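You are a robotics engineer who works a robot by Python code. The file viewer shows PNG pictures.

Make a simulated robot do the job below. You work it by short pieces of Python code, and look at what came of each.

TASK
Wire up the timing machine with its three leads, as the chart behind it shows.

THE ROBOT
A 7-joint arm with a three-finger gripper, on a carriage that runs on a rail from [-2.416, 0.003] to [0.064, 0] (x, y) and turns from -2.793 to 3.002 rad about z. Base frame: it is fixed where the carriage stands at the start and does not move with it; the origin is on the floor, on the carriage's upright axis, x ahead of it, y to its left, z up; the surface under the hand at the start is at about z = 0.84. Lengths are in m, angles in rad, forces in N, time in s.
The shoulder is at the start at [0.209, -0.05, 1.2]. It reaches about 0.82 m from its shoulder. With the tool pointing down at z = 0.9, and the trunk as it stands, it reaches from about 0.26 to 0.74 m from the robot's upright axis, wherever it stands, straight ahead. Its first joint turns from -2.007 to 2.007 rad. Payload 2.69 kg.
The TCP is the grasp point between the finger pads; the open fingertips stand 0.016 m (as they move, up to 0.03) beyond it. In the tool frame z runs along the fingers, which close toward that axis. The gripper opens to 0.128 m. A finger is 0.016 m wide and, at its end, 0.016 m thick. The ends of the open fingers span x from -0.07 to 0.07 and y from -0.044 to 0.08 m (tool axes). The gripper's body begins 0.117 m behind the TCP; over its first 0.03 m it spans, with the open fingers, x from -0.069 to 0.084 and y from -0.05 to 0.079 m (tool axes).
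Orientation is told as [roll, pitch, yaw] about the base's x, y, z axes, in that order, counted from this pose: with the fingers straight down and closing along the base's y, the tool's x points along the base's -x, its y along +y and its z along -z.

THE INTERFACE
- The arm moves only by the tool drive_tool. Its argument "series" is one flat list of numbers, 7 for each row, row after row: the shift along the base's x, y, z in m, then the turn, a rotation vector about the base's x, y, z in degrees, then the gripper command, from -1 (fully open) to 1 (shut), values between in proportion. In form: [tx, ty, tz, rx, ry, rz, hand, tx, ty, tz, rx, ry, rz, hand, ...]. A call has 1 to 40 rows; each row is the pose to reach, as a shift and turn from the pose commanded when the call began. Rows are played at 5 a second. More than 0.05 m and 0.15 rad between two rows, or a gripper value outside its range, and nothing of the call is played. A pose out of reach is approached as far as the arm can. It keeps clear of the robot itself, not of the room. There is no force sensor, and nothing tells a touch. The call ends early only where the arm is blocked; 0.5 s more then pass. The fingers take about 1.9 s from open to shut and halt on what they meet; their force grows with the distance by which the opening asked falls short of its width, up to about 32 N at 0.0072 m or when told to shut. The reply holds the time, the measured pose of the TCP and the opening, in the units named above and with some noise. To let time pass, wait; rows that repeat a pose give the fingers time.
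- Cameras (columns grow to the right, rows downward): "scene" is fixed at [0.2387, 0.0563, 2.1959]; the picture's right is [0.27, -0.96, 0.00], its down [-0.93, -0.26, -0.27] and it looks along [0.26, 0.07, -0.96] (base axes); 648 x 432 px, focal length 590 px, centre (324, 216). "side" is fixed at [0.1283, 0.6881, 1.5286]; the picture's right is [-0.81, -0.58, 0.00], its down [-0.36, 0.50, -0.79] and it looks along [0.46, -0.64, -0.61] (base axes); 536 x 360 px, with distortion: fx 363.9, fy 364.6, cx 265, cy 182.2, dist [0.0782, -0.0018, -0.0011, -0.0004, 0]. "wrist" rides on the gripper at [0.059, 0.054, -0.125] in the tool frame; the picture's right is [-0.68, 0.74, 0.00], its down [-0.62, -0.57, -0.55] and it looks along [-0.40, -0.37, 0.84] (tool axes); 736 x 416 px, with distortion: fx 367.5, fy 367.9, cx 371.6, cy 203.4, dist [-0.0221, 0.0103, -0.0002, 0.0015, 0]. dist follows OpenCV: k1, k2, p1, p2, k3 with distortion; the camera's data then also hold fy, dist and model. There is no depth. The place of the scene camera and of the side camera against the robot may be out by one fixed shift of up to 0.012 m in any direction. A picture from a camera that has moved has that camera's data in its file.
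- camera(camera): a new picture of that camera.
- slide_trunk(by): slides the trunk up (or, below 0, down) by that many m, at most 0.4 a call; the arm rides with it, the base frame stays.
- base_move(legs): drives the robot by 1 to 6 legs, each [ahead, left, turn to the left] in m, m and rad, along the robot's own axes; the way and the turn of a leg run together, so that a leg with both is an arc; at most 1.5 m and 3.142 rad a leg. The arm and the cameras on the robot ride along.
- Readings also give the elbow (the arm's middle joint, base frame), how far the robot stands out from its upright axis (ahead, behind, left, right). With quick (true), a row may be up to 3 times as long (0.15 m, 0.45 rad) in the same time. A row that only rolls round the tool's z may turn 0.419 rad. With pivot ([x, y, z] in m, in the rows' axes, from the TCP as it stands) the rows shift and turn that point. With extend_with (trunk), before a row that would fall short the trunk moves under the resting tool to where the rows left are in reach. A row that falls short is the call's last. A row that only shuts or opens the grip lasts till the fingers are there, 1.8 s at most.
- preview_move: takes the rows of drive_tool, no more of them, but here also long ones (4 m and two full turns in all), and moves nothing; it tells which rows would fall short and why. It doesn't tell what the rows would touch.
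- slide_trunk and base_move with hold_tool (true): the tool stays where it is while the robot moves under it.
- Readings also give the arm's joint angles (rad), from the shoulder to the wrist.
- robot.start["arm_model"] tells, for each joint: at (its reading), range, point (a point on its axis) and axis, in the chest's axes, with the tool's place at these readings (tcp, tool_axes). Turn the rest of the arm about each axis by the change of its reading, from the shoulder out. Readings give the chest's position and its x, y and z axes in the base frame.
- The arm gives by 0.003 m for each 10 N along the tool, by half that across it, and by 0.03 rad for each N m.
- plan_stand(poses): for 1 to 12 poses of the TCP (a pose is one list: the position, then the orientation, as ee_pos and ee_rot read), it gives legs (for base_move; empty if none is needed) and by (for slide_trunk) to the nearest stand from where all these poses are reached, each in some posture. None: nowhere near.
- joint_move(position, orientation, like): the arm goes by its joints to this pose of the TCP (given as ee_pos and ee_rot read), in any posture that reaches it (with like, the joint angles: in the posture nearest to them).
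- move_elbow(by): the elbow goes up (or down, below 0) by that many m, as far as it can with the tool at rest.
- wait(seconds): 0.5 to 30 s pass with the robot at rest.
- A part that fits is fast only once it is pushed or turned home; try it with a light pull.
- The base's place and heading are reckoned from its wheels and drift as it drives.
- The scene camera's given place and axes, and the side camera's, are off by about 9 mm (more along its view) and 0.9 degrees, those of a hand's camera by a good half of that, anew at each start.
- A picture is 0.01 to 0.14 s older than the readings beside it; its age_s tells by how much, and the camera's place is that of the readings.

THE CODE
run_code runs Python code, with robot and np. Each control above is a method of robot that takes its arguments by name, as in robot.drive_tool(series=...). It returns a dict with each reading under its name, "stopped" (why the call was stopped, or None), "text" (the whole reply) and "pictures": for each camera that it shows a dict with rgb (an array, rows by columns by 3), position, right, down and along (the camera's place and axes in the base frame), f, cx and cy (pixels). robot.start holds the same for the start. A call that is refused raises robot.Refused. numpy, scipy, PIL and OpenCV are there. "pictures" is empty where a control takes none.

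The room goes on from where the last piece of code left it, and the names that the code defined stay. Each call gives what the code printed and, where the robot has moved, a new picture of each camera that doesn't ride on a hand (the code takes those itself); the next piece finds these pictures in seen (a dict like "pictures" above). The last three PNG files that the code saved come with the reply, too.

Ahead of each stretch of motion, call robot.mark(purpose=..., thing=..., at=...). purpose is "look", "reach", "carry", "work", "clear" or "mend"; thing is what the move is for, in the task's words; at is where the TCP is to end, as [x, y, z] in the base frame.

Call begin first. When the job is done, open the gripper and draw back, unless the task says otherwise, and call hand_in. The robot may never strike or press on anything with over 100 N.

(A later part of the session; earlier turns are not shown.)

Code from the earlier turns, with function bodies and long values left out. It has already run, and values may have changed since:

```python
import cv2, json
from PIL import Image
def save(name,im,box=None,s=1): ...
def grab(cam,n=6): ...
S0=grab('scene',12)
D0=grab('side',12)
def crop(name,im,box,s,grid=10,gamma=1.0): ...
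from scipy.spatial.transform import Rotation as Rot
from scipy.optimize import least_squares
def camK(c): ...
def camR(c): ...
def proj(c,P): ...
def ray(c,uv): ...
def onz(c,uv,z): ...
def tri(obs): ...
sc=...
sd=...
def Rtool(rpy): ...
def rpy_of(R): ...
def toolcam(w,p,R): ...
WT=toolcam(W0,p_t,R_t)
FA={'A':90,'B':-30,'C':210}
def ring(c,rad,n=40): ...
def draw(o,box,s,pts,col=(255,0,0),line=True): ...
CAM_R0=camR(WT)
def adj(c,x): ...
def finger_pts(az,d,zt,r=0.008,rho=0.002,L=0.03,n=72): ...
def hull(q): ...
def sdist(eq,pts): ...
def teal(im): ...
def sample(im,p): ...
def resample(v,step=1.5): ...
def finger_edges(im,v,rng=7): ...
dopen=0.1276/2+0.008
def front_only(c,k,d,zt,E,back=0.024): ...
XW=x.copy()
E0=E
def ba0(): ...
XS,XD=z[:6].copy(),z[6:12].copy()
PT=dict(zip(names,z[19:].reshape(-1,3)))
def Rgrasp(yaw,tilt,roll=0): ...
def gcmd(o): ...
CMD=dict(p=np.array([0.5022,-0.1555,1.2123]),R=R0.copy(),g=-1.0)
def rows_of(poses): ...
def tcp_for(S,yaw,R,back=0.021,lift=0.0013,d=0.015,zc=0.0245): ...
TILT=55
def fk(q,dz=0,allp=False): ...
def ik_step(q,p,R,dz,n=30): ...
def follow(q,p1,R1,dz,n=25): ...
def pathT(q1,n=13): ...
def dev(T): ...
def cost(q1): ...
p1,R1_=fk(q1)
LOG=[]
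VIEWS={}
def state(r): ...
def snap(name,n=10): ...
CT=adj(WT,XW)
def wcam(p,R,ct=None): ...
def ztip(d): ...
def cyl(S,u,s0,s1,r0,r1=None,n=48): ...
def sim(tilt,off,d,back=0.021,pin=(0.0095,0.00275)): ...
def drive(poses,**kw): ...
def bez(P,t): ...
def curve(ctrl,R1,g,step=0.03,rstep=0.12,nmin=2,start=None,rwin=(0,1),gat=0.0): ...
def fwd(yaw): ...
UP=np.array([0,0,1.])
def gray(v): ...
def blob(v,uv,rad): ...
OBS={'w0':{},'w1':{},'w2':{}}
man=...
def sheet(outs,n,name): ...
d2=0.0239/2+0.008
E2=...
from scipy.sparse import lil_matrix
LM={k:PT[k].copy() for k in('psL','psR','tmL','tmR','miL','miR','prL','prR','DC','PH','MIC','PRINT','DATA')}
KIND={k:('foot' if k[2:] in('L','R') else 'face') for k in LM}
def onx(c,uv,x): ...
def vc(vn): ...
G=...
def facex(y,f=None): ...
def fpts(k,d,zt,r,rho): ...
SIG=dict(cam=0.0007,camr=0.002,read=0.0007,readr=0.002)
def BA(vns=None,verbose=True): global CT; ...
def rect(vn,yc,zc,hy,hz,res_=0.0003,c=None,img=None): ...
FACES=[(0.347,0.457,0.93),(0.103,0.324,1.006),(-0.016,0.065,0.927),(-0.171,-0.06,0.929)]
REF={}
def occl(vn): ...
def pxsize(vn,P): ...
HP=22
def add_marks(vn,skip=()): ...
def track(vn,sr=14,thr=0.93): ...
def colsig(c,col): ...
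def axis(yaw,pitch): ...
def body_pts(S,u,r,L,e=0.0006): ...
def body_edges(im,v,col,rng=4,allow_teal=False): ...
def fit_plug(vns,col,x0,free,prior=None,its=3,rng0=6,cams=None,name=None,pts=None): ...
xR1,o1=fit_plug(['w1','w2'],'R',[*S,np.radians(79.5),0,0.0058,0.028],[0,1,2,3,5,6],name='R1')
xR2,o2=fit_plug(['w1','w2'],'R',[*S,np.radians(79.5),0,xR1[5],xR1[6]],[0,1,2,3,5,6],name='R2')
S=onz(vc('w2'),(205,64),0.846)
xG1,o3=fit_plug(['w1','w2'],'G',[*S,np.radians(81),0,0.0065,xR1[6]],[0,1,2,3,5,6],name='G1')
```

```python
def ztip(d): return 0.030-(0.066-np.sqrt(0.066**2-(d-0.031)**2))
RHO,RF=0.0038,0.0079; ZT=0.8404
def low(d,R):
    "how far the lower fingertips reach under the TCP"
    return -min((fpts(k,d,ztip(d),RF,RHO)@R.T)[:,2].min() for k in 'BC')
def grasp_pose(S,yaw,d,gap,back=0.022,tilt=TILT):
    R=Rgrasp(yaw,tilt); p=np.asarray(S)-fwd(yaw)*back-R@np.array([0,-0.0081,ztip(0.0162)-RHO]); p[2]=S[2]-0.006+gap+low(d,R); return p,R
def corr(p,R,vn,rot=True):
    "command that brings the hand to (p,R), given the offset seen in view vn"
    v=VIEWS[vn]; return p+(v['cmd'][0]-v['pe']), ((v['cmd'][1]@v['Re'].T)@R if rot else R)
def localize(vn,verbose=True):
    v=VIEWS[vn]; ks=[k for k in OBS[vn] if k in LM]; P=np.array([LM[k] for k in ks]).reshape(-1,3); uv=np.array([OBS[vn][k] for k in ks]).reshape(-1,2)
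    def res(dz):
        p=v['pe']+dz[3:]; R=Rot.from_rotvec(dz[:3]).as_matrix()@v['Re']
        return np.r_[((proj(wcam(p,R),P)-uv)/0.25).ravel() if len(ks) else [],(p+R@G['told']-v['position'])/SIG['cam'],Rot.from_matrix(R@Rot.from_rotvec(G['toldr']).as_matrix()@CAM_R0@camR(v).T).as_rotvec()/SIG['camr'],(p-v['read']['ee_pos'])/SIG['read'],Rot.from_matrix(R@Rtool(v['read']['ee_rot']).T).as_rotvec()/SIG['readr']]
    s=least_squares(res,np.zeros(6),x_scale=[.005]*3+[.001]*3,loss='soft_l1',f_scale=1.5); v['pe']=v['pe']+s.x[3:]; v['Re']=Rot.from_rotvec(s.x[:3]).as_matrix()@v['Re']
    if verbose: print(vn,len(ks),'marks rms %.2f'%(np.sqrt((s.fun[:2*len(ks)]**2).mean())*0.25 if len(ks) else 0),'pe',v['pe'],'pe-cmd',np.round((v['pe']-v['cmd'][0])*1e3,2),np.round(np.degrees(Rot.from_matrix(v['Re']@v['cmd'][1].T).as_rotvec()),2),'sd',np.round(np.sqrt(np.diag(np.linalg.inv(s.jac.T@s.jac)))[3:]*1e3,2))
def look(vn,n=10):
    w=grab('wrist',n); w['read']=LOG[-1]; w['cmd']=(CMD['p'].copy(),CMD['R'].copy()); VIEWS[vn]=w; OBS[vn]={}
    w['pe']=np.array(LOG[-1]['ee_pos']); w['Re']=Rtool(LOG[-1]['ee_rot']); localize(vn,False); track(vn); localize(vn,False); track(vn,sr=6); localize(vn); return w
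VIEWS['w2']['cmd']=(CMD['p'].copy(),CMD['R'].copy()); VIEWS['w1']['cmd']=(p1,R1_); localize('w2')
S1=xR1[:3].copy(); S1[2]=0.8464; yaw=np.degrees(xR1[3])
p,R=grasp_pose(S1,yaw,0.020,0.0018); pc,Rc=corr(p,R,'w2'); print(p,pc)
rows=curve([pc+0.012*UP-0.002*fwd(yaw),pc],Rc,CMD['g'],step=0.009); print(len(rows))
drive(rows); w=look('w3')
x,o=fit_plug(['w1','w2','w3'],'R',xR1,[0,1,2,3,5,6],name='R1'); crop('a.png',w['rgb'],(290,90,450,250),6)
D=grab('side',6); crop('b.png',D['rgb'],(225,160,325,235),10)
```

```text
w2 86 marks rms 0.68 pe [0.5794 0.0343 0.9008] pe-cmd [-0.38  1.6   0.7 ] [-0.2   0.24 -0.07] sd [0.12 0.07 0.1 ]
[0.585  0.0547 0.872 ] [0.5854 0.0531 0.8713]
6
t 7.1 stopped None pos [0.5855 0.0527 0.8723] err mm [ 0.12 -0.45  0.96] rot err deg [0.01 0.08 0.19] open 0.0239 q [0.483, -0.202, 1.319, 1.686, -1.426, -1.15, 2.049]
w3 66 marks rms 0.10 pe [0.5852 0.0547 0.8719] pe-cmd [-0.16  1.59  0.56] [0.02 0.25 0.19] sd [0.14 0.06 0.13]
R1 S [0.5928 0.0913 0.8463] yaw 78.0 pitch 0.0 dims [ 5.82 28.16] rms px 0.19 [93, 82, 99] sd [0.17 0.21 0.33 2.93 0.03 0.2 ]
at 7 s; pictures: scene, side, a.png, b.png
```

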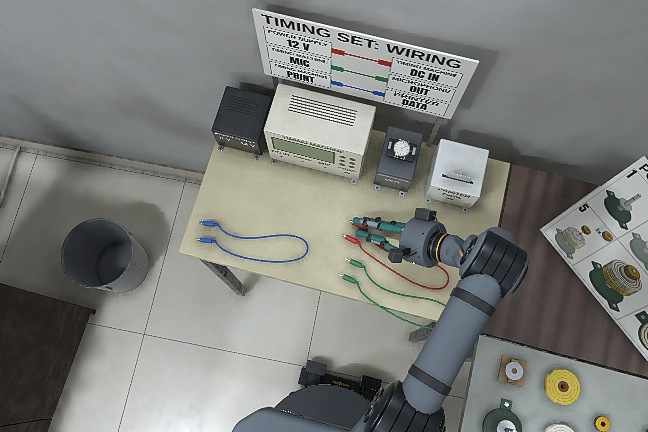

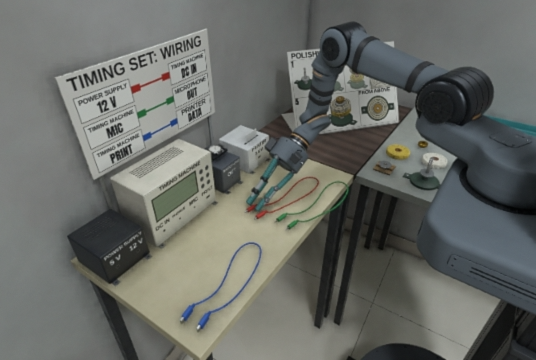

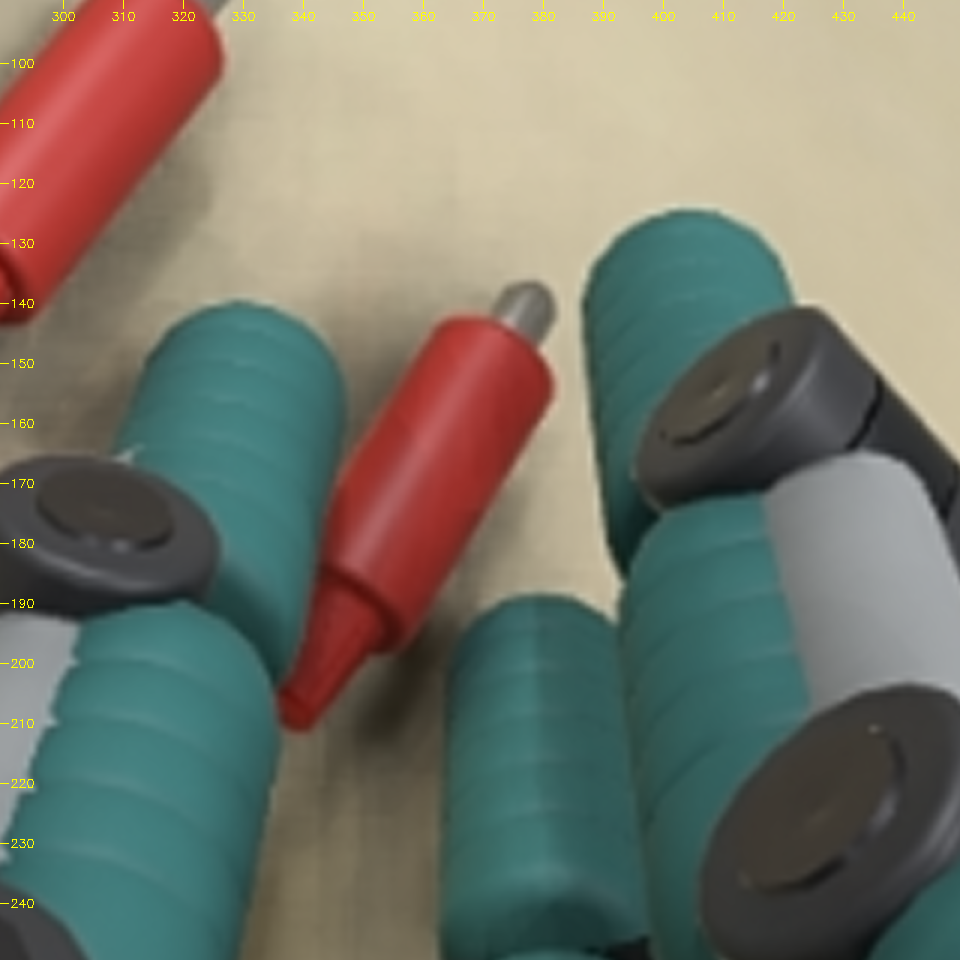

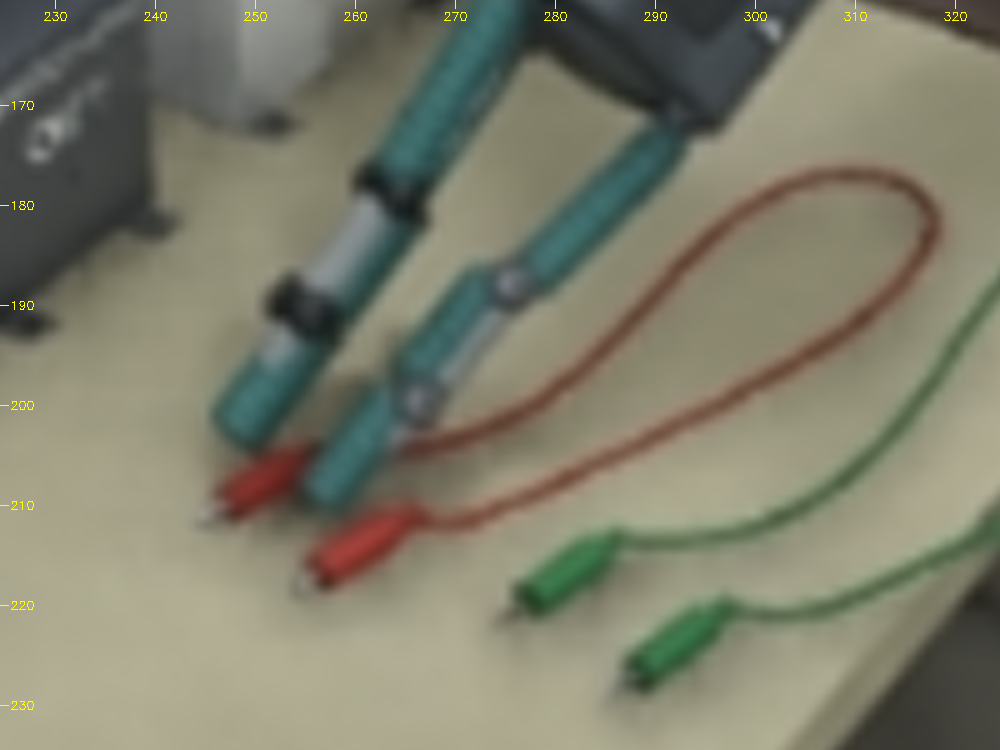

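```python
def fixsingles():
    for k in LM:
        vs=[vn for vn in OBS if k in OBS[vn]]
        if len(vs)==1 and KIND[k]=='face' and k not in sc: LM[k]=onx(vc(vs[0]),OBS[vs[0]][k],facex(LM[k][1]))
BA(); fixsingles()
x,o=fit_plug(['w1','w2','w3'],'R',xR1,[0,1,2,3,5,6],name='R1'); xR1=x
S1=x[:3].copy(); yaw=np.degrees(x[3])
p,R=grasp_pose(S1,yaw,0.01725,0.0); pc,Rc=corr(p,R,'w3'); print(p,pc-CMD['p'])
assert np.linalg.norm(pc-CMD['p'])<0.005
p0=CMD['p'].copy(); GS=gcmd(0.010)
rows=[(p0+(pc-p0)*0.35,Rc,gcmd(0.0185)),(p0+(pc-p0)*0.8,Rc,gcmd(0.0185)),(pc,Rc,gcmd(0.0185)),(pc,Rc,GS),(pc,Rc,GS)]
drive(rows); w=look('w4'); crop('a.png',w['rgb'],(290,90,450,250),6)
D=grab('side',6); crop('b.png',D['rgb'],(225,160,325,235),10)
```

```text
w0 10 rms 0.16 pe [ 0.5024 -0.1548  1.2127] -cam [ 0.2 -1.  -0.4] [-0.07 -0.08  0.  ] -read [0.3 0.8 0.3] [-0.09 -0.03  0.03]
w1 38 rms 0.10 pe [ 0.5781 -0.0074  0.9792] -cam [ 0.4 -1.2  0.2] [ 0.    0.01 -0.  ] -read [-0.4 -0.6 -0.2] [ 0.04 -0.04 -0.17]
w2 75 rms 0.05 pe [0.5797 0.0344 0.9009] -cam [-1.1  0.8 -0. ] [-0.    0.04  0.05] -read [0.9 0.6 0.6] [-0.04 -0.07  0.06]
w3 66 rms 0.03 pe [0.5855 0.0547 0.872 ] -cam [-0.4 -0.9 -0.1] [ 0.08 -0.02  0.03] -read [ 0.   2.  -0.3] [-0.02  0.09 -0.05]
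cost 122/937 cam in tool [ 0.0579  0.0544 -0.1274] [ 0.3015 -0.2245 -0.2945] face [0.6992 0.0009] foot 0.8421 rho 0.0036 r 0.0079 zt 0.0291 sd face,foot [0.0007 0.0009]
R1 S [0.593  0.0911 0.8468] yaw 77.9 pitch 0.0 dims [ 5.81 28.11] rms px 0.18 [93, 82, 100] sd [0.17 0.2  0.32 2.89 0.03 0.2 ]
[0.5852 0.0545 0.8692] [-0.0004 -0.0002 -0.0028]
t 13.0 stopped None pos [0.5854 0.0531 0.8694] err mm [0.37 0.14 0.86] rot err deg [0.33 0.1  0.14] open 0.0151 q [0.485, -0.201, 1.328, 1.686, -1.417, -1.148, 2.037]
w4 69 marks rms 0.05 pe [0.5845 0.0542 0.8695] pe-cmd [-0.51  1.22  0.95] [0.25 0.05 0.11] sd [0.12 0.05 0.13]
at 13 s; pictures: scene, side, a.png, b.png
```

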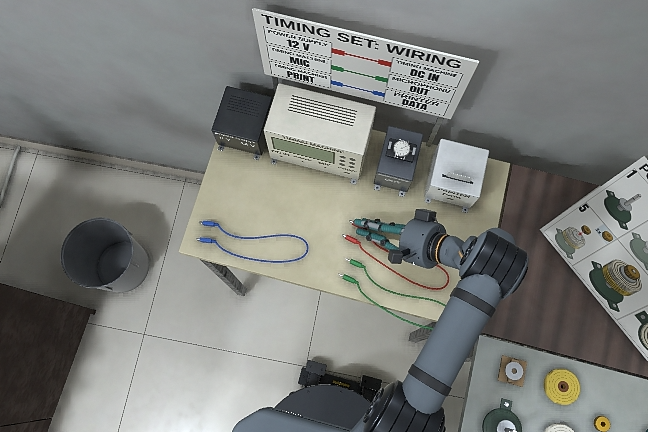

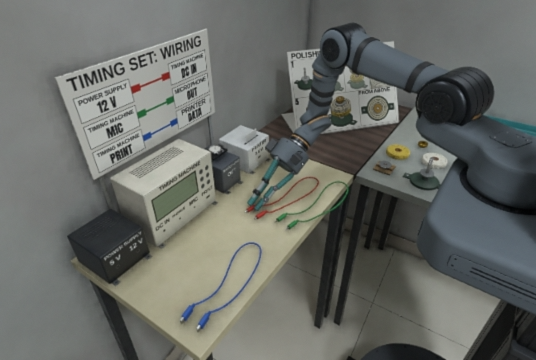

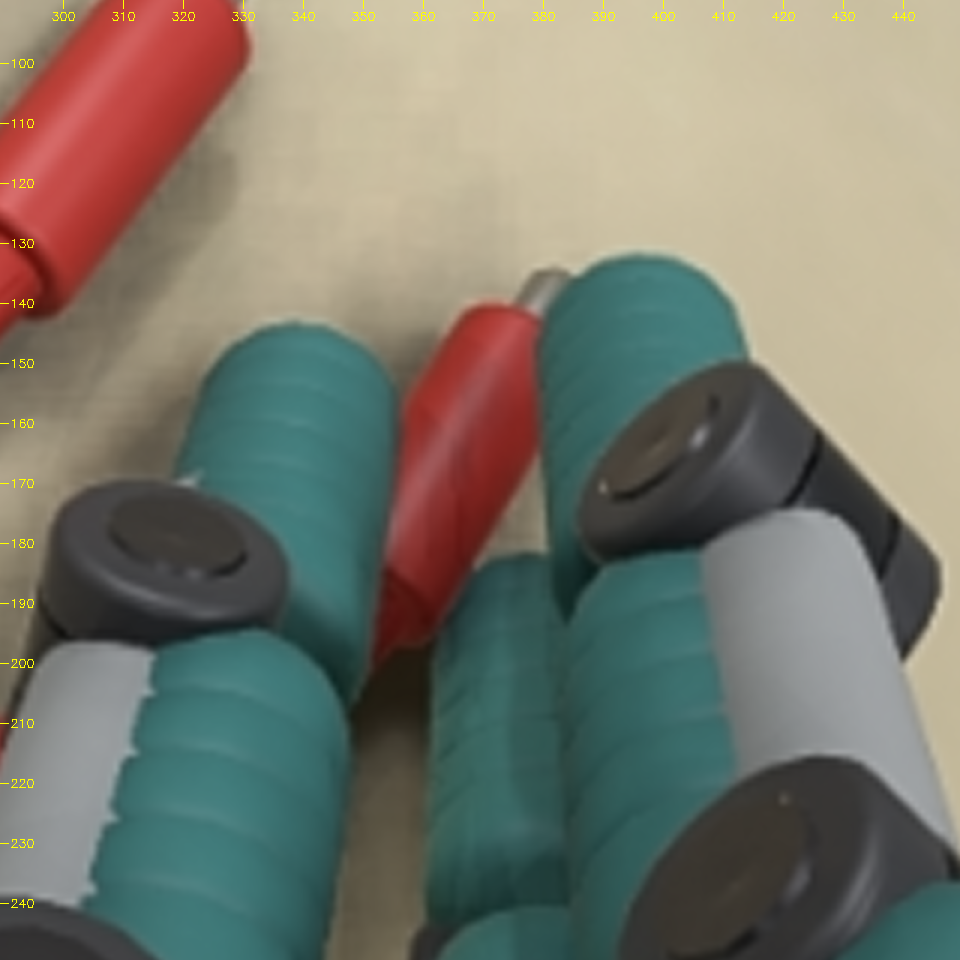

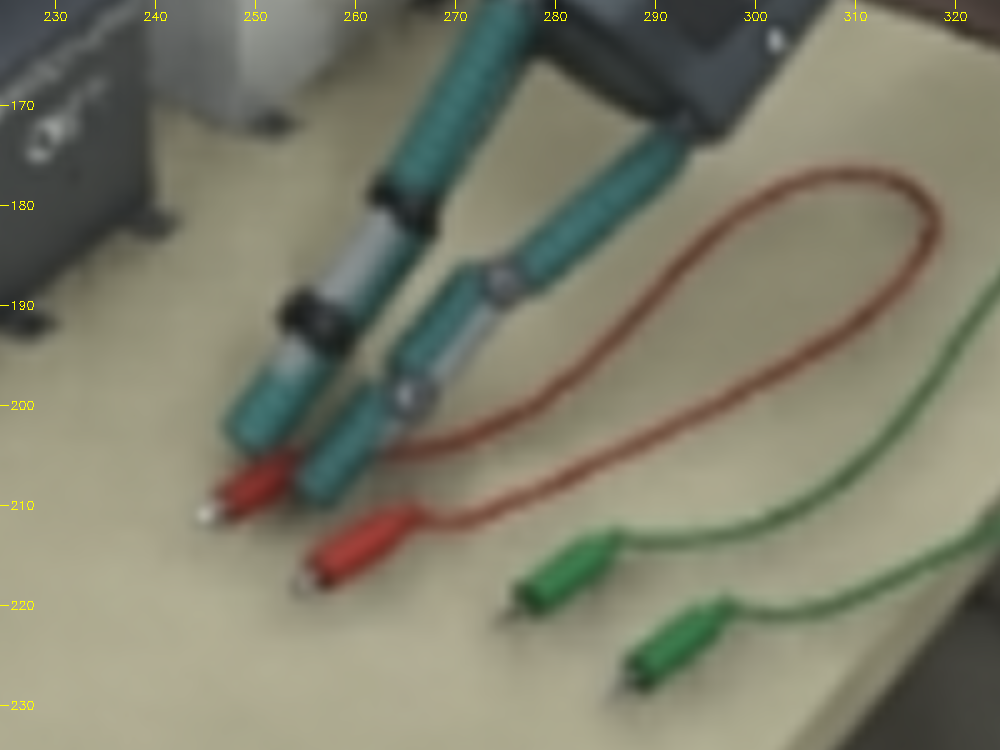

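```python
RL=Rgrasp(0,TILT)
def fit_fingers(vn,d0):
    w=VIEWS[vn]; out={}
    for k in FA:
        z=np.array([d0,ztip(d0)])
        for it in range(2):
            E=front_only(CT,k,z[0],z[1],finger_edges(w['rgb'],hull(proj(CT,fpts(k,z[0],z[1],RF,RHO)))[0],4),0.02)
            if len(E)<8: break
            z=least_squares(lambda z:np.r_[sdist(hull(proj(CT,fpts(k,z[0],z[1],RF,RHO)))[1],E),(z[1]-ztip(z[0]))/0.001],z,x_scale=[.001]*2,loss='soft_l1',f_scale=.4).x
        out[k]=(np.round(z*1e3,2),len(E))
    return out
RHO=0.0036
print(fit_fingers('w3',0.02)); print(fit_fingers('w4',0.0155))
# pin length from the free views
PIN={'R':(0.0095,0.00275),'G':(0.014,0.00175)}
def pin_pts(S,u,col):
    L,r=PIN[col]; return np.vstack([cyl(S,u,0,L-0.001,r),cyl(S,u,0,L,r-0.001)])
def overlay(vn,c,x,col,box,s=8,extra=None,gamma=0.8):
    o=crop(None,VIEWS[vn]['rgb'],box,s,gamma=gamma); u=axis(x[3],x[4])
    for P in(body_pts(x[:3],u,x[5],x[6]),pin_pts(x[:3],u,col)):
        v=hull(proj(c,P))[0]; draw(o,box,s,np.vstack([v,v[:1]]),(0,0,255))
    draw(o,box,s,proj(c,cyl(x[:3],u,-x[6],-x[6],x[5]-0.0006)[:48]),(0,0,255))
    return o
def inhand(vn,col,x0=None,yawsd=1.5,pitchsd=6):
    c=wcam(np.zeros(3),RL)
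    if x0 is None: x0=[*(RL@np.array([0,-0.0081,ztip(0.0162)-RHO])+[0.022,0,-0.0016]),0,0,0.00585,0.0282]
    pr=lambda y:[(y[1]-0.022*np.sin(y[3]))/0.00015,y[3]/np.radians(yawsd),y[4]/np.radians(pitchsd)]
    x,o=fit_plug([vn],col,x0,[0,1,2,3,4],pr,cams={vn:c},name='in hand',rng0=5)
    return x,o[0]
v=VIEWS['w4']; Rh=v['Re']@RL.T; print('expected in hand',Rh.T@(xR1[:3]-v['pe']))
xh,o=inhand('w4','R')
xG1,_=fit_plug(['w1','w2','w3'],'G',xG1,[0,1,2,3,5,6],name='G1'); xR2,_=fit_plug(['w1','w2','w3','w4'],'R',xR2,[0,1,2,3,5,6],name='R2')
sheet([o,overlay('w4',wcam(np.zeros(3),RL),xh,'R',(330,128,405,203)),overlay('w3',vc('w3'),xR1,'R',(325,128,400,203)),overlay('w2',vc('w2'),xG1,'G',(152,38,227,113))],2,'a.png')
```

```text
{'A': (array([19.83, 28.84]), 49), 'B': (array([19.87, 29.02]), 55), 'C': (array([19.67, 28.77]), 28)}
{'A': (array([15.21, 28.12]), 49), 'B': (array([15.38, 28.28]), 55), 'C': (array([15.5 , 28.15]), 6)}
expected in hand [ 0.0378 -0.0005 -0.0229]
in hand S [ 0.0382 -0.0005 -0.0233] yaw -1.0 pitch -0.5 dims [ 5.85 28.2 ] rms px 0.28 [55] sd [ 0.7   0.43  1.19 19.11 57.52]
G1 S [0.5016 0.0749 0.8454] yaw 80.2 pitch 0.0 dims [ 5.89 28.5 ] rms px 0.17 [9, 152, 197] sd [0.04 0.23 0.4  1.33 0.02 0.11]
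R2 S [0.5547 0.0979 0.8483] yaw 77.9 pitch 0.0 dims [ 5.76 28.  ] rms px 0.15 [9, 118, 143, 144] sd [0.22 0.56 0.76 1.56 0.03 0.18]
at 13 s; pictures: a.png
```

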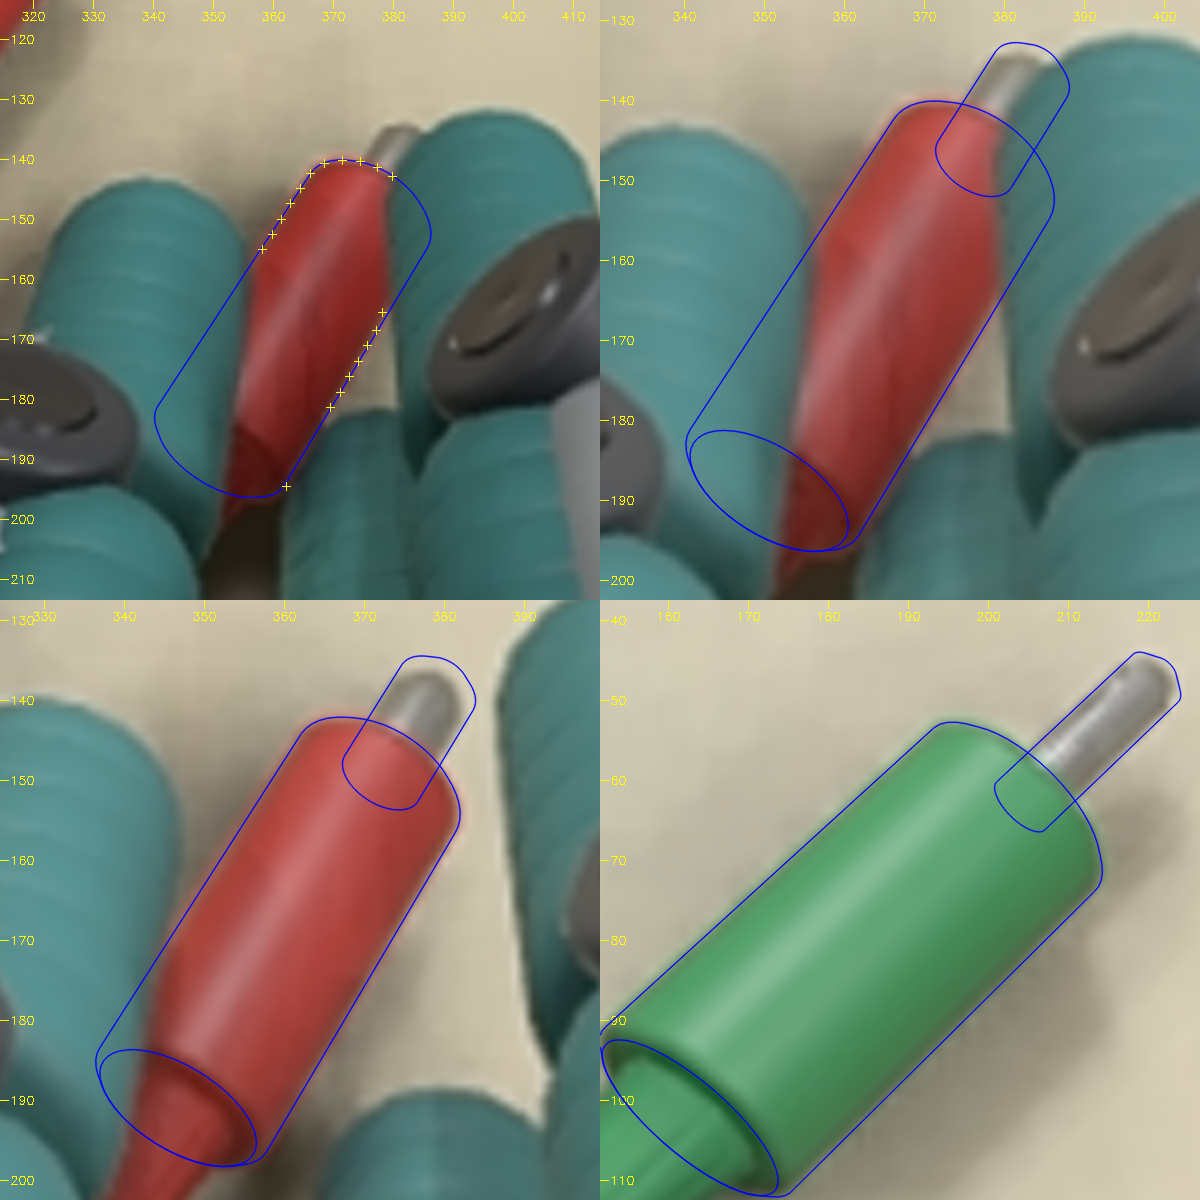

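```python
PIN={'R':(0.009,0.0024),'G':(0.0138,0.00165)}
X=np.array([1.,0,0])
def pose_for(xh,S,roll=0):
    "tool pose that puts the held plug's shoulder at S, pointing along +x"
    Rh=Rot.from_euler('x',roll).as_matrix()@Rot.from_euler('ZY',[xh[3],-xh[4]]).as_matrix().T
    return np.asarray(S)-Rh@xh[:3], Rh@RL
xh[:5]=[0.038,-0.0004,-0.0231,np.radians(-0.7),0]
p,R=pose_for(xh,LM['DC']-X*(0.009+0.02)); print(p)
p0=CMD['p']; rows=curve([p0+[0,0,0.06],np.array([0.585,0.20,0.935]),p+[-0.035,0,0.008],p],R,GS,step=0.028,rstep=0.12,rwin=(0.08,0.92))
print(len(rows),robot.preview_move(series=rows_of(rows))['text'])
robot.mark(purpose='carry',thing='red lead, first plug to DC IN',at=[float(v) for v in pose_for(xh,LM['DC'])[0]])
drive(rows); w=look('w5'); crop('w.png',w['rgb'],(0,0,736,416),2,grid=50); crop('a.png',w['rgb'],(310,80,450,220),7)
```

```text
[0.6323 0.2961 0.8997]
17 every row is in reach
t 16.9 stopped None pos [0.6312 0.2955 0.8998] err mm [-1.11 -0.6   0.07] rot err deg [0.05 0.23 0.15] open 0.0151 q [-0.696, -0.014, 1.18, 2.049, 0.991, -1.204, 1.97]
w5 69 marks rms 0.15 pe [0.6322 0.2964 0.901 ] pe-cmd [-0.14  0.33  1.28] [0.24 0.23 0.07] sd [0.12 0.08 0.12]
at 17 s; pictures: scene, side, w.png, a.png
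```

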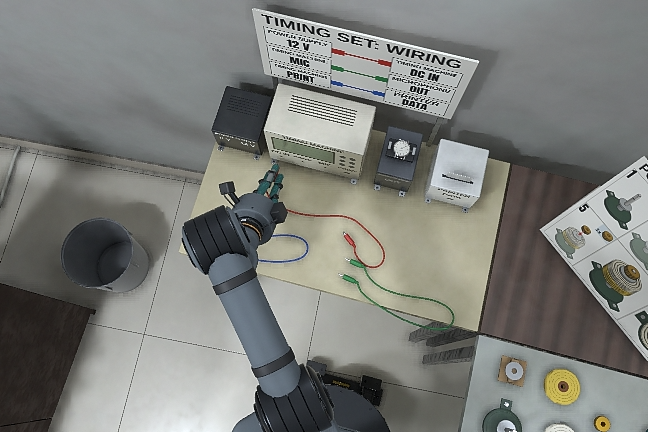

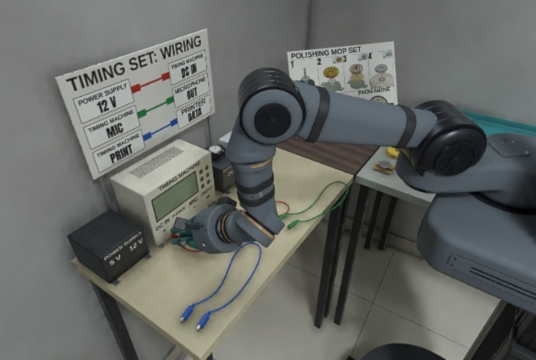

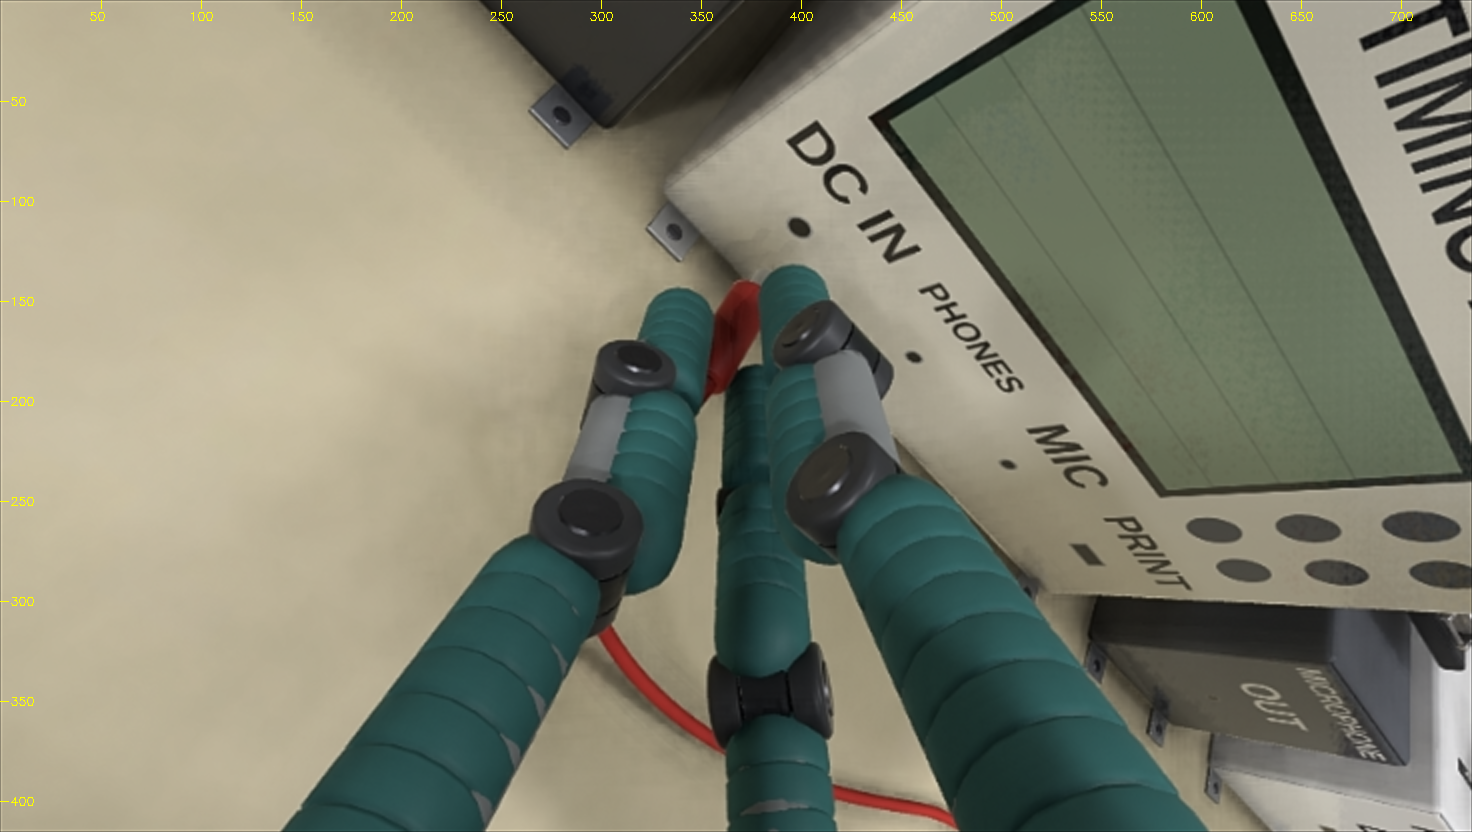

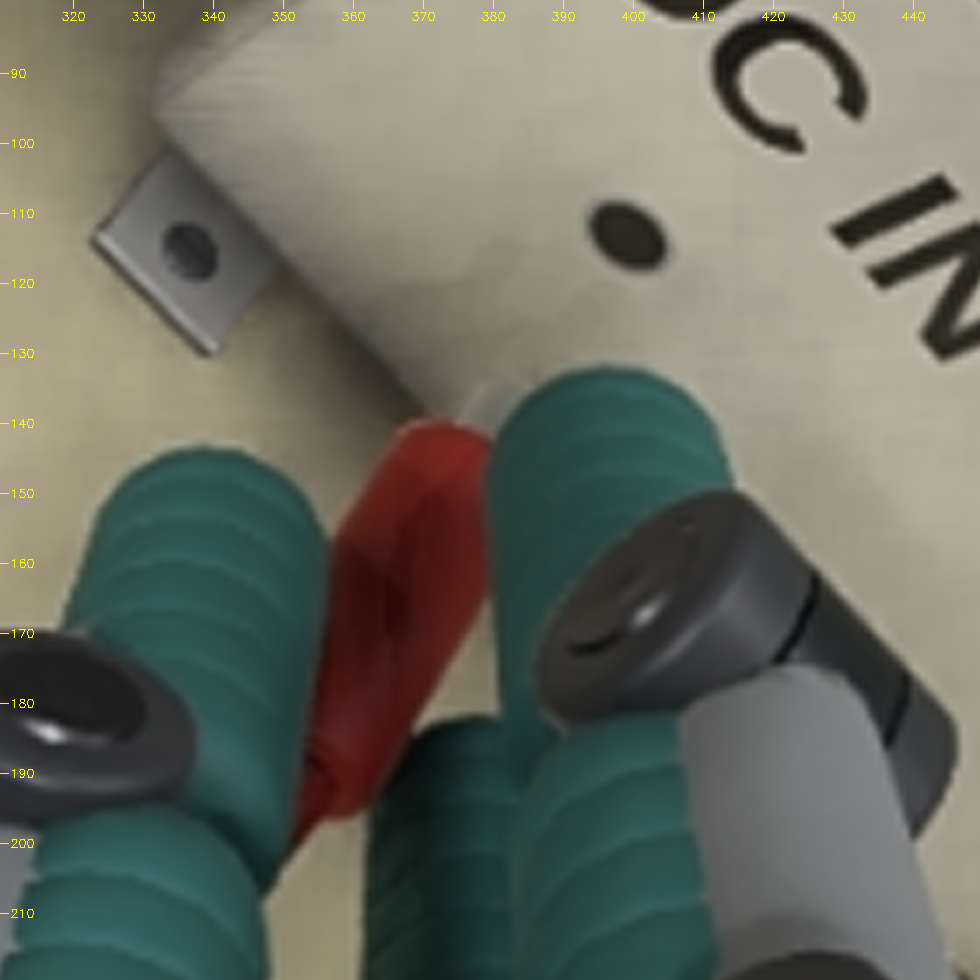

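```python
def sock_centre(vn,k,dark=True,half=None):
    "centre of a socket's dark opening, found in the straightened panel"
    P=LM[k]; h=half or (45 if k in('PRINT','DATA') else 30); g,ok=rect(vn,P[1],P[2],h,h,0.0002)
    yy,xx=np.mgrid[-h:h+1,-h:h+1]; u=v=0
    for _ in range(3):
        m=(abs(xx-u)<h-3)&(abs(yy-v)<(24 if k in('PRINT','DATA') else h-3)); lo=np.percentile(g[np.hypot(xx-u,yy-v)<6],40); hi=np.percentile(g[m],75)
        wt=np.clip(((hi-g)/(hi-lo)-0.35)/0.3,0,1)*m; u,v=(wt*xx).sum()/wt.sum(),(wt*yy).sum()/wt.sum()
    y,z=P[1]-u*2e-4,P[2]-v*2e-4; print(k,vn,'y %.4f z %.4f'%(y,z),'area dia mm %.2f'%(2*np.sqrt(wt.sum()/np.pi)*0.2),'wh',np.round([np.sqrt(12*(wt*(xx-u)**2).sum()/wt.sum())*.2,np.sqrt(12*(wt*(yy-v)**2).sum()/wt.sum())*.2],2))
    OBS[vn][k]=tuple(proj(vc(vn),[facex(y),y,z])[0])
for k in('DC','PH','MIC','PRINT'): sock_centre('w5',k); sock_centre('w2',k)
OBS['w5']['tmL']=(336.7,115.5); OBS['w5']['psR']=(280.5,57)
print(add_marks('w5')); [track(v,sr=6) for v in OBS]
BA(); fixsingles()
for k in('DC','PH','MIC','PRINT','OUT','DATA'): print(k,LM[k])
x4,_=inhand('w4','R',xh); x5,o=inhand('w5','R',xh)
xR1,_=fit_plug(['w1','w2','w3'],'R',xR1,[0,1,2,3,5,6],name='R1'); v=VIEWS['w4']; print('expected in hand',(v['Re']@RL.T).T@(xR1[:3]-v['pe']))
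sheet([o,overlay('w5',wcam(np.zeros(3),RL),x5,'R',(330,128,405,203),gamma=0.6)],2,'a.png')
S=grab('scene',6); crop('b.png',S['rgb'],(240,150,470,350),5)
```

```text
DC w5 y 0.2956 z 0.8764 area dia mm 6.74 wh [5.9  5.81]
DC w2 y 0.2963 z 0.8766 area dia mm 6.68 wh [5.78 5.87]
PH w5 y 0.2415 z 0.8765 area dia mm 4.80 wh [4.23 4.15]
PH w2 y 0.2422 z 0.8765 area dia mm 4.67 wh [4.07 4.13]
MIC w5 y 0.1875 z 0.8764 area dia mm 4.87 wh [4.33 4.17]
MIC w2 y 0.1881 z 0.8764 area dia mm 4.65 wh [4.11 4.03]
PRINT w5 y 0.1334 z 0.8764 area dia mm 10.21 wh [13.5   6.04]
PRINT w2 y 0.1341 z 0.8763 area dia mm 10.14 wh [13.5   5.97]
22
w0 11 rms 0.17 pe [ 0.5024 -0.1547  1.2127] -cam [ 0.1 -0.9 -0.4] [-0.07 -0.07 -0.  ] -read [0.3 0.9 0.3] [-0.08 -0.04  0.05]
w1 43 rms 0.10 pe [ 0.5782 -0.0076  0.9791] -cam [ 0.3 -1.3  0. ] [-0.02  0.02  0.02] -read [-0.3 -0.8 -0.3] [ 0.01 -0.05 -0.14]
w2 85 rms 0.06 pe [0.5798 0.0339 0.9007] -cam [-1.   0.4 -0.3] [-0.02  0.06  0.07] -read [1.  0.1 0.4] [-0.06 -0.08  0.08]
w3 67 rms 0.03 pe [0.5856 0.0542 0.8718] -cam [-0.3 -1.3 -0.3] [0.07 0.   0.04] -read [ 0.1  1.5 -0.5] [-0.02  0.09 -0.03]
w4 70 rms 0.03 pe [0.5846 0.0537 0.8693] -cam [0.  0.3 1.2] [ 0.06 -0.06 -0.03] -read [-0.8  0.6 -0.1] [-0.09 -0.07 -0.  ]
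w5 81 rms 0.05 pe [0.632  0.2961 0.9005] -cam [-0.3 -0.5 -0.2] [-0.01  0.01 -0.03] -read [0.8 0.6 0.7] [ 0.12 -0.04 -0.05]
cost 157/1312 cam in tool [ 0.0579  0.0546 -0.1269] [ 0.2431 -0.2579 -0.3093] face [0.6993 0.0003] foot 0.8417 rho 0.0031 r 0.0079 zt 0.0290 sd face,foot [0.0004 0.0006]
DC [0.6992 0.2954 0.876 ]
PH [0.6992 0.2415 0.8761]
MIC [0.6992 0.1875 0.8761]
PRINT [0.6991 0.1336 0.8761]
OUT [0.6993 0.0248 0.8758]
DATA [ 0.6992 -0.1153  0.8763]
in hand S [ 0.0385 -0.0005 -0.0236] yaw -1.1 pitch -0.4 dims [ 5.85 28.2 ] rms px 0.27 [54] sd [ 0.74  0.46  1.28 20.5  62.87]
in hand S [ 0.0383 -0.0004 -0.0228] yaw -1.0 pitch 2.2 dims [ 5.85 28.2 ] rms px 0.28 [55] sd [ 0.34  0.21  0.6   9.4  32.34]
R1 S [0.5932 0.0909 0.8463] yaw 78.0 pitch 0.0 dims [ 5.81 28.1 ] rms px 0.18 [93, 82, 100] sd [0.17 0.2  0.32 2.89 0.03 0.2 ]
expected in hand [ 0.0381 -0.0005 -0.0232]
at 17 s; pictures: a.png, b.png
```

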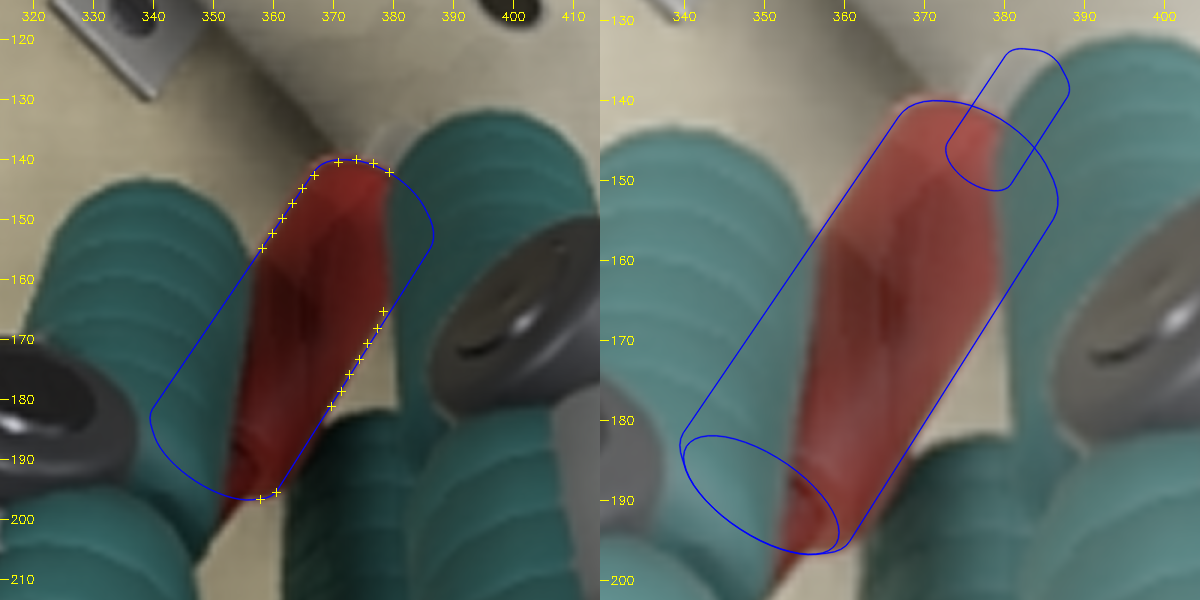

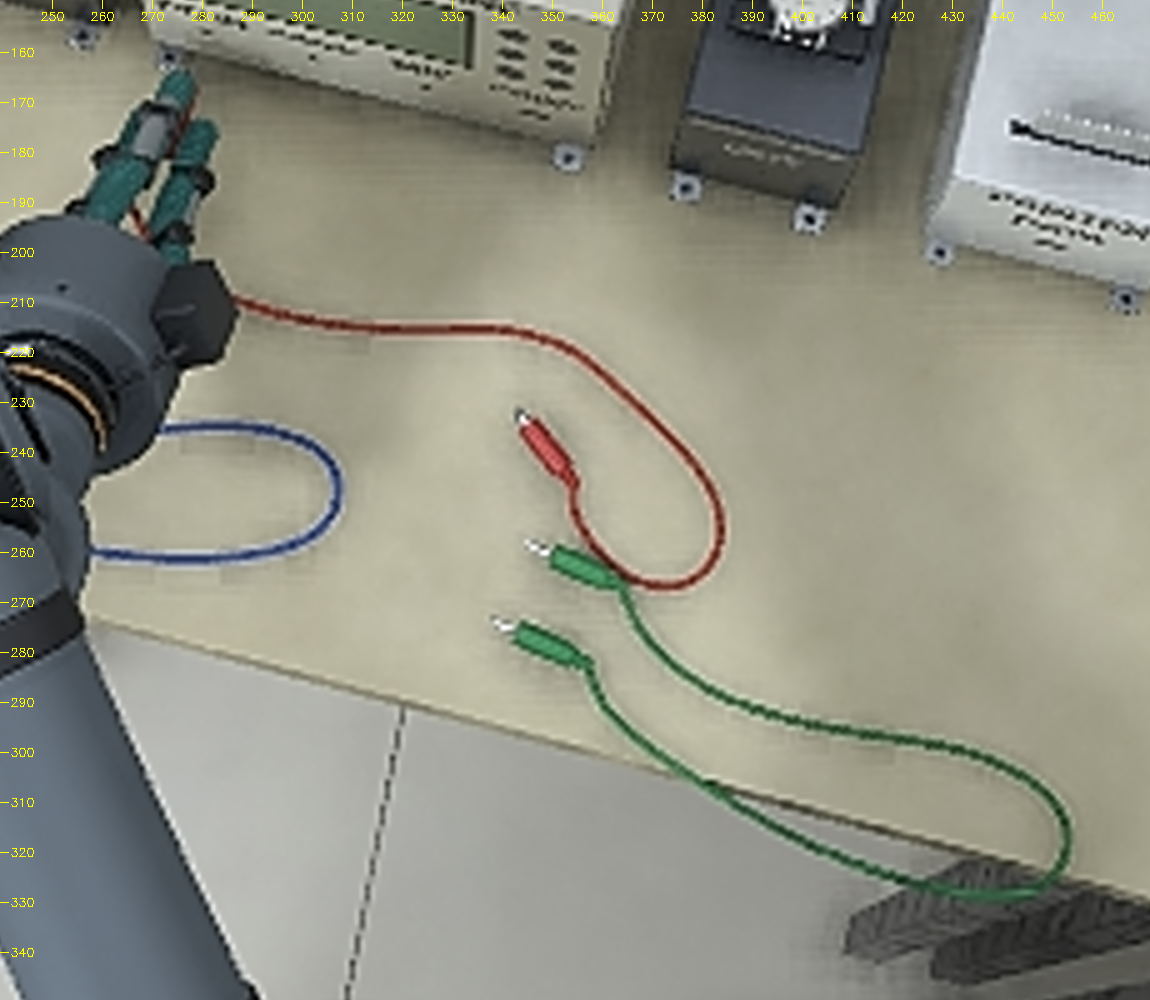

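```python
def inhand2(vn,col,P0,x0,sdp=0.0003,name='in hand',pts=None):
    "held plug's pose, with the pinched point kept near P0"
    c=wcam(np.zeros(3),RL)
    pr=lambda y:np.r_[(y[:3]-0.022*axis(y[3],y[4])-P0)/[sdp,sdp*0.6,sdp],y[3]/np.radians(3),y[4]/np.radians(6)]
    x,o=fit_plug([vn],col,x0,[0,1,2,3,4],pr,cams={vn:c},name=name,rng0=5,pts=pts); return x,o[0]
RHO=0.0033
PP=np.array([0.0161,-0.0001,-0.0232])
xh,_=inhand2('w5','R',PP,xh)
p,R=pose_for(xh,LM['DC']-X*(0.009+0.0015)); pc,Rc=corr(p,R,'w5'); print(p,pc-CMD['p'])
rows=curve([pc-X*0.008,pc],Rc,GS,step=0.007); print(len(rows))
```

```text
in hand S [ 0.0382 -0.0004 -0.0228] yaw -1.2 pitch 1.5 dims [ 5.85 28.2 ] rms px 0.33 [58] sd [ 0.23  0.15  0.42  8.37 23.14]
[0.6511 0.295  0.8999] [ 0.0191 -0.0011 -0.0006]
4
at 17 s; pictures: none, as the robot has not moved
```

```python
assert np.linalg.norm(pc-CMD['p']-X*0.0185)<0.003
drive(rows); w=look('w6')
def report(vn,xh,k,col):
    v=VIEWS[vn]; Rh=v['Re']@RL.T; S=v['pe']+Rh@xh[:3]; u=Rh@axis(xh[3],xh[4]); tip=S+u*PIN[col][0]
    print('shoulder-socket mm',np.round((S-LM[k])*1e3,2),'tip',np.round((tip-LM[k])*1e3,2),'yaw,pitch',np.round(np.degrees([np.arctan2(u[1],u[0]),np.arcsin(u[2])]),1)); return S,u
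xh6,o=inhand2('w6','R',PP,xh); report('w6',xh6,'DC','R')
box=(350,115,410,175); sheet([crop(None,w['rgb'],box,10,gamma=0.8),overlay('w6',wcam(np.zeros(3),RL),xh6,'R',box,10)],2,'a.png')
```

```text
t 18.3 stopped None pos [0.6507 0.2941 0.8994] err mm [-0.74 -0.93  0.24] rot err deg [-0.14  0.06  0.13] open 0.0151 q [-0.667, -0.007, 1.173, 1.979, 0.955, -1.107, 1.871]
w6 77 marks rms 0.10 pe [0.6517 0.295  0.8997] pe-cmd [ 0.27 -0.01  0.54] [-0.1   0.05  0.05] sd [0.06 0.04 0.06]
in hand S [ 0.0382 -0.0002 -0.0228] yaw -0.5 pitch 1.9 dims [ 5.85 28.2 ] rms px 0.29 [56] sd [ 0.25  0.16  0.46  8.72 26.34]
shoulder-socket mm [-9.82  0.11 -0.08] tip [-0.82  0.2  -0.01] yaw,pitch [0.6 0.4]
at 18 s; pictures: scene, side, a.png
```

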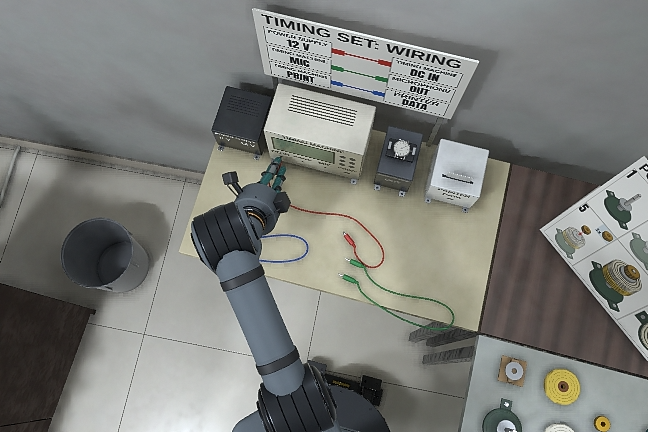

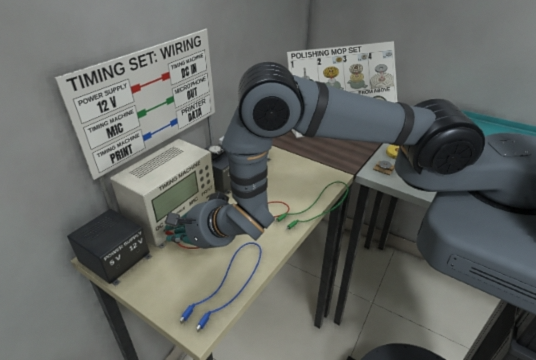

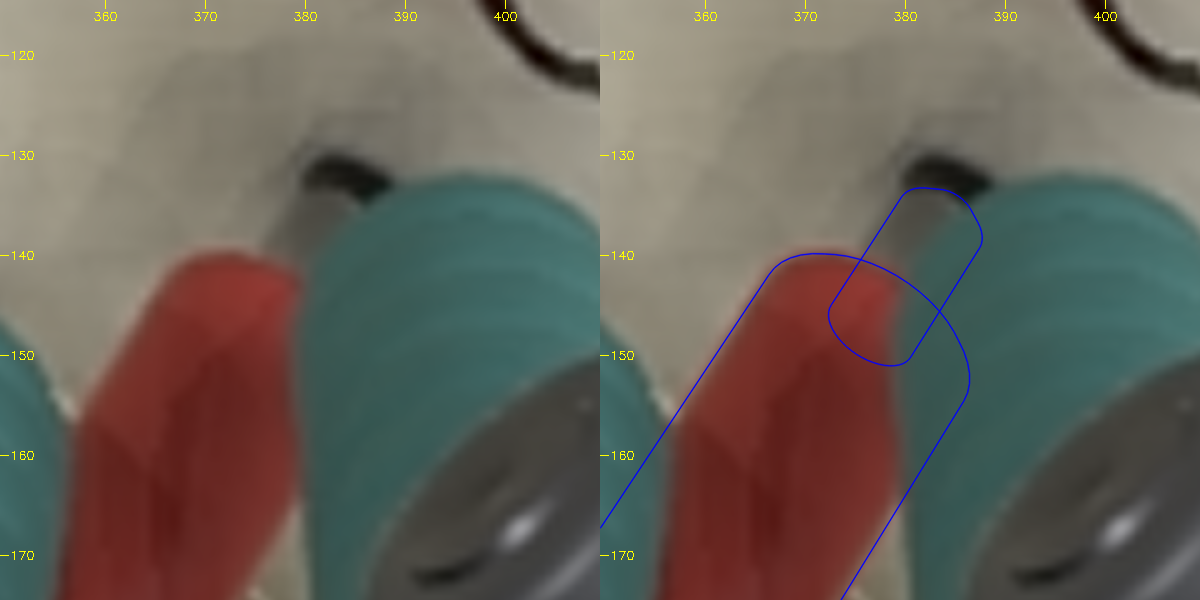

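```python
p0=CMD['p'].copy(); R=CMD['R']; PUSH=np.array([1,0,-0.28])
home=p0+np.array([0.0098,-0.00015,0.0])
robot.mark(purpose='work',thing='red lead, first plug into DC IN',at=[float(v) for v in home])
rows=[(p0+(home-p0)*t,R,GS) for t in(0.2,0.45,0.72,1.0)]+[(home+PUSH*0.0015,R,GS),(home+PUSH*0.0025,R,GS)]
drive(rows); w=look('w7')
xh7,o=inhand2('w7','R',PP,xh6,sdp=0.0005); report('w7',xh7,'DC','R')
box=(340,115,420,205); sheet([crop(None,w['rgb'],box,9,gamma=0.8),overlay('w7',wcam(np.zeros(3),RL),xh7,'R',box,9)],2,'a.png')
```

```text
t 19.8 stopped None pos [0.6579 0.2953 0.8984] err mm [-5.84  0.42 -0.06] rot err deg [-0.26  0.58  0.07] open 0.0151 q [-0.658, -0.005, 1.175, 1.946, 0.944, -1.065, 1.834]
w7 66 marks rms 0.11 pe [0.6578 0.2954 0.8986] pe-cmd [-5.93  0.56  0.12] [-0.18  0.54  0.06] sd [0.07 0.05 0.07]
in hand S [ 0.0382 -0.0007 -0.0214] yaw -1.7 pitch 5.9 dims [ 5.85 28.2 ] rms px 0.24 [54] sd [ 0.34  0.2   0.57 10.18 30.65]
shoulder-socket mm [-3.91  0.03 -0.1 ] tip [ 5.07 -0.05  0.53] yaw,pitch [-0.5  4. ]
at 20 s; pictures: scene, side, a.png
```

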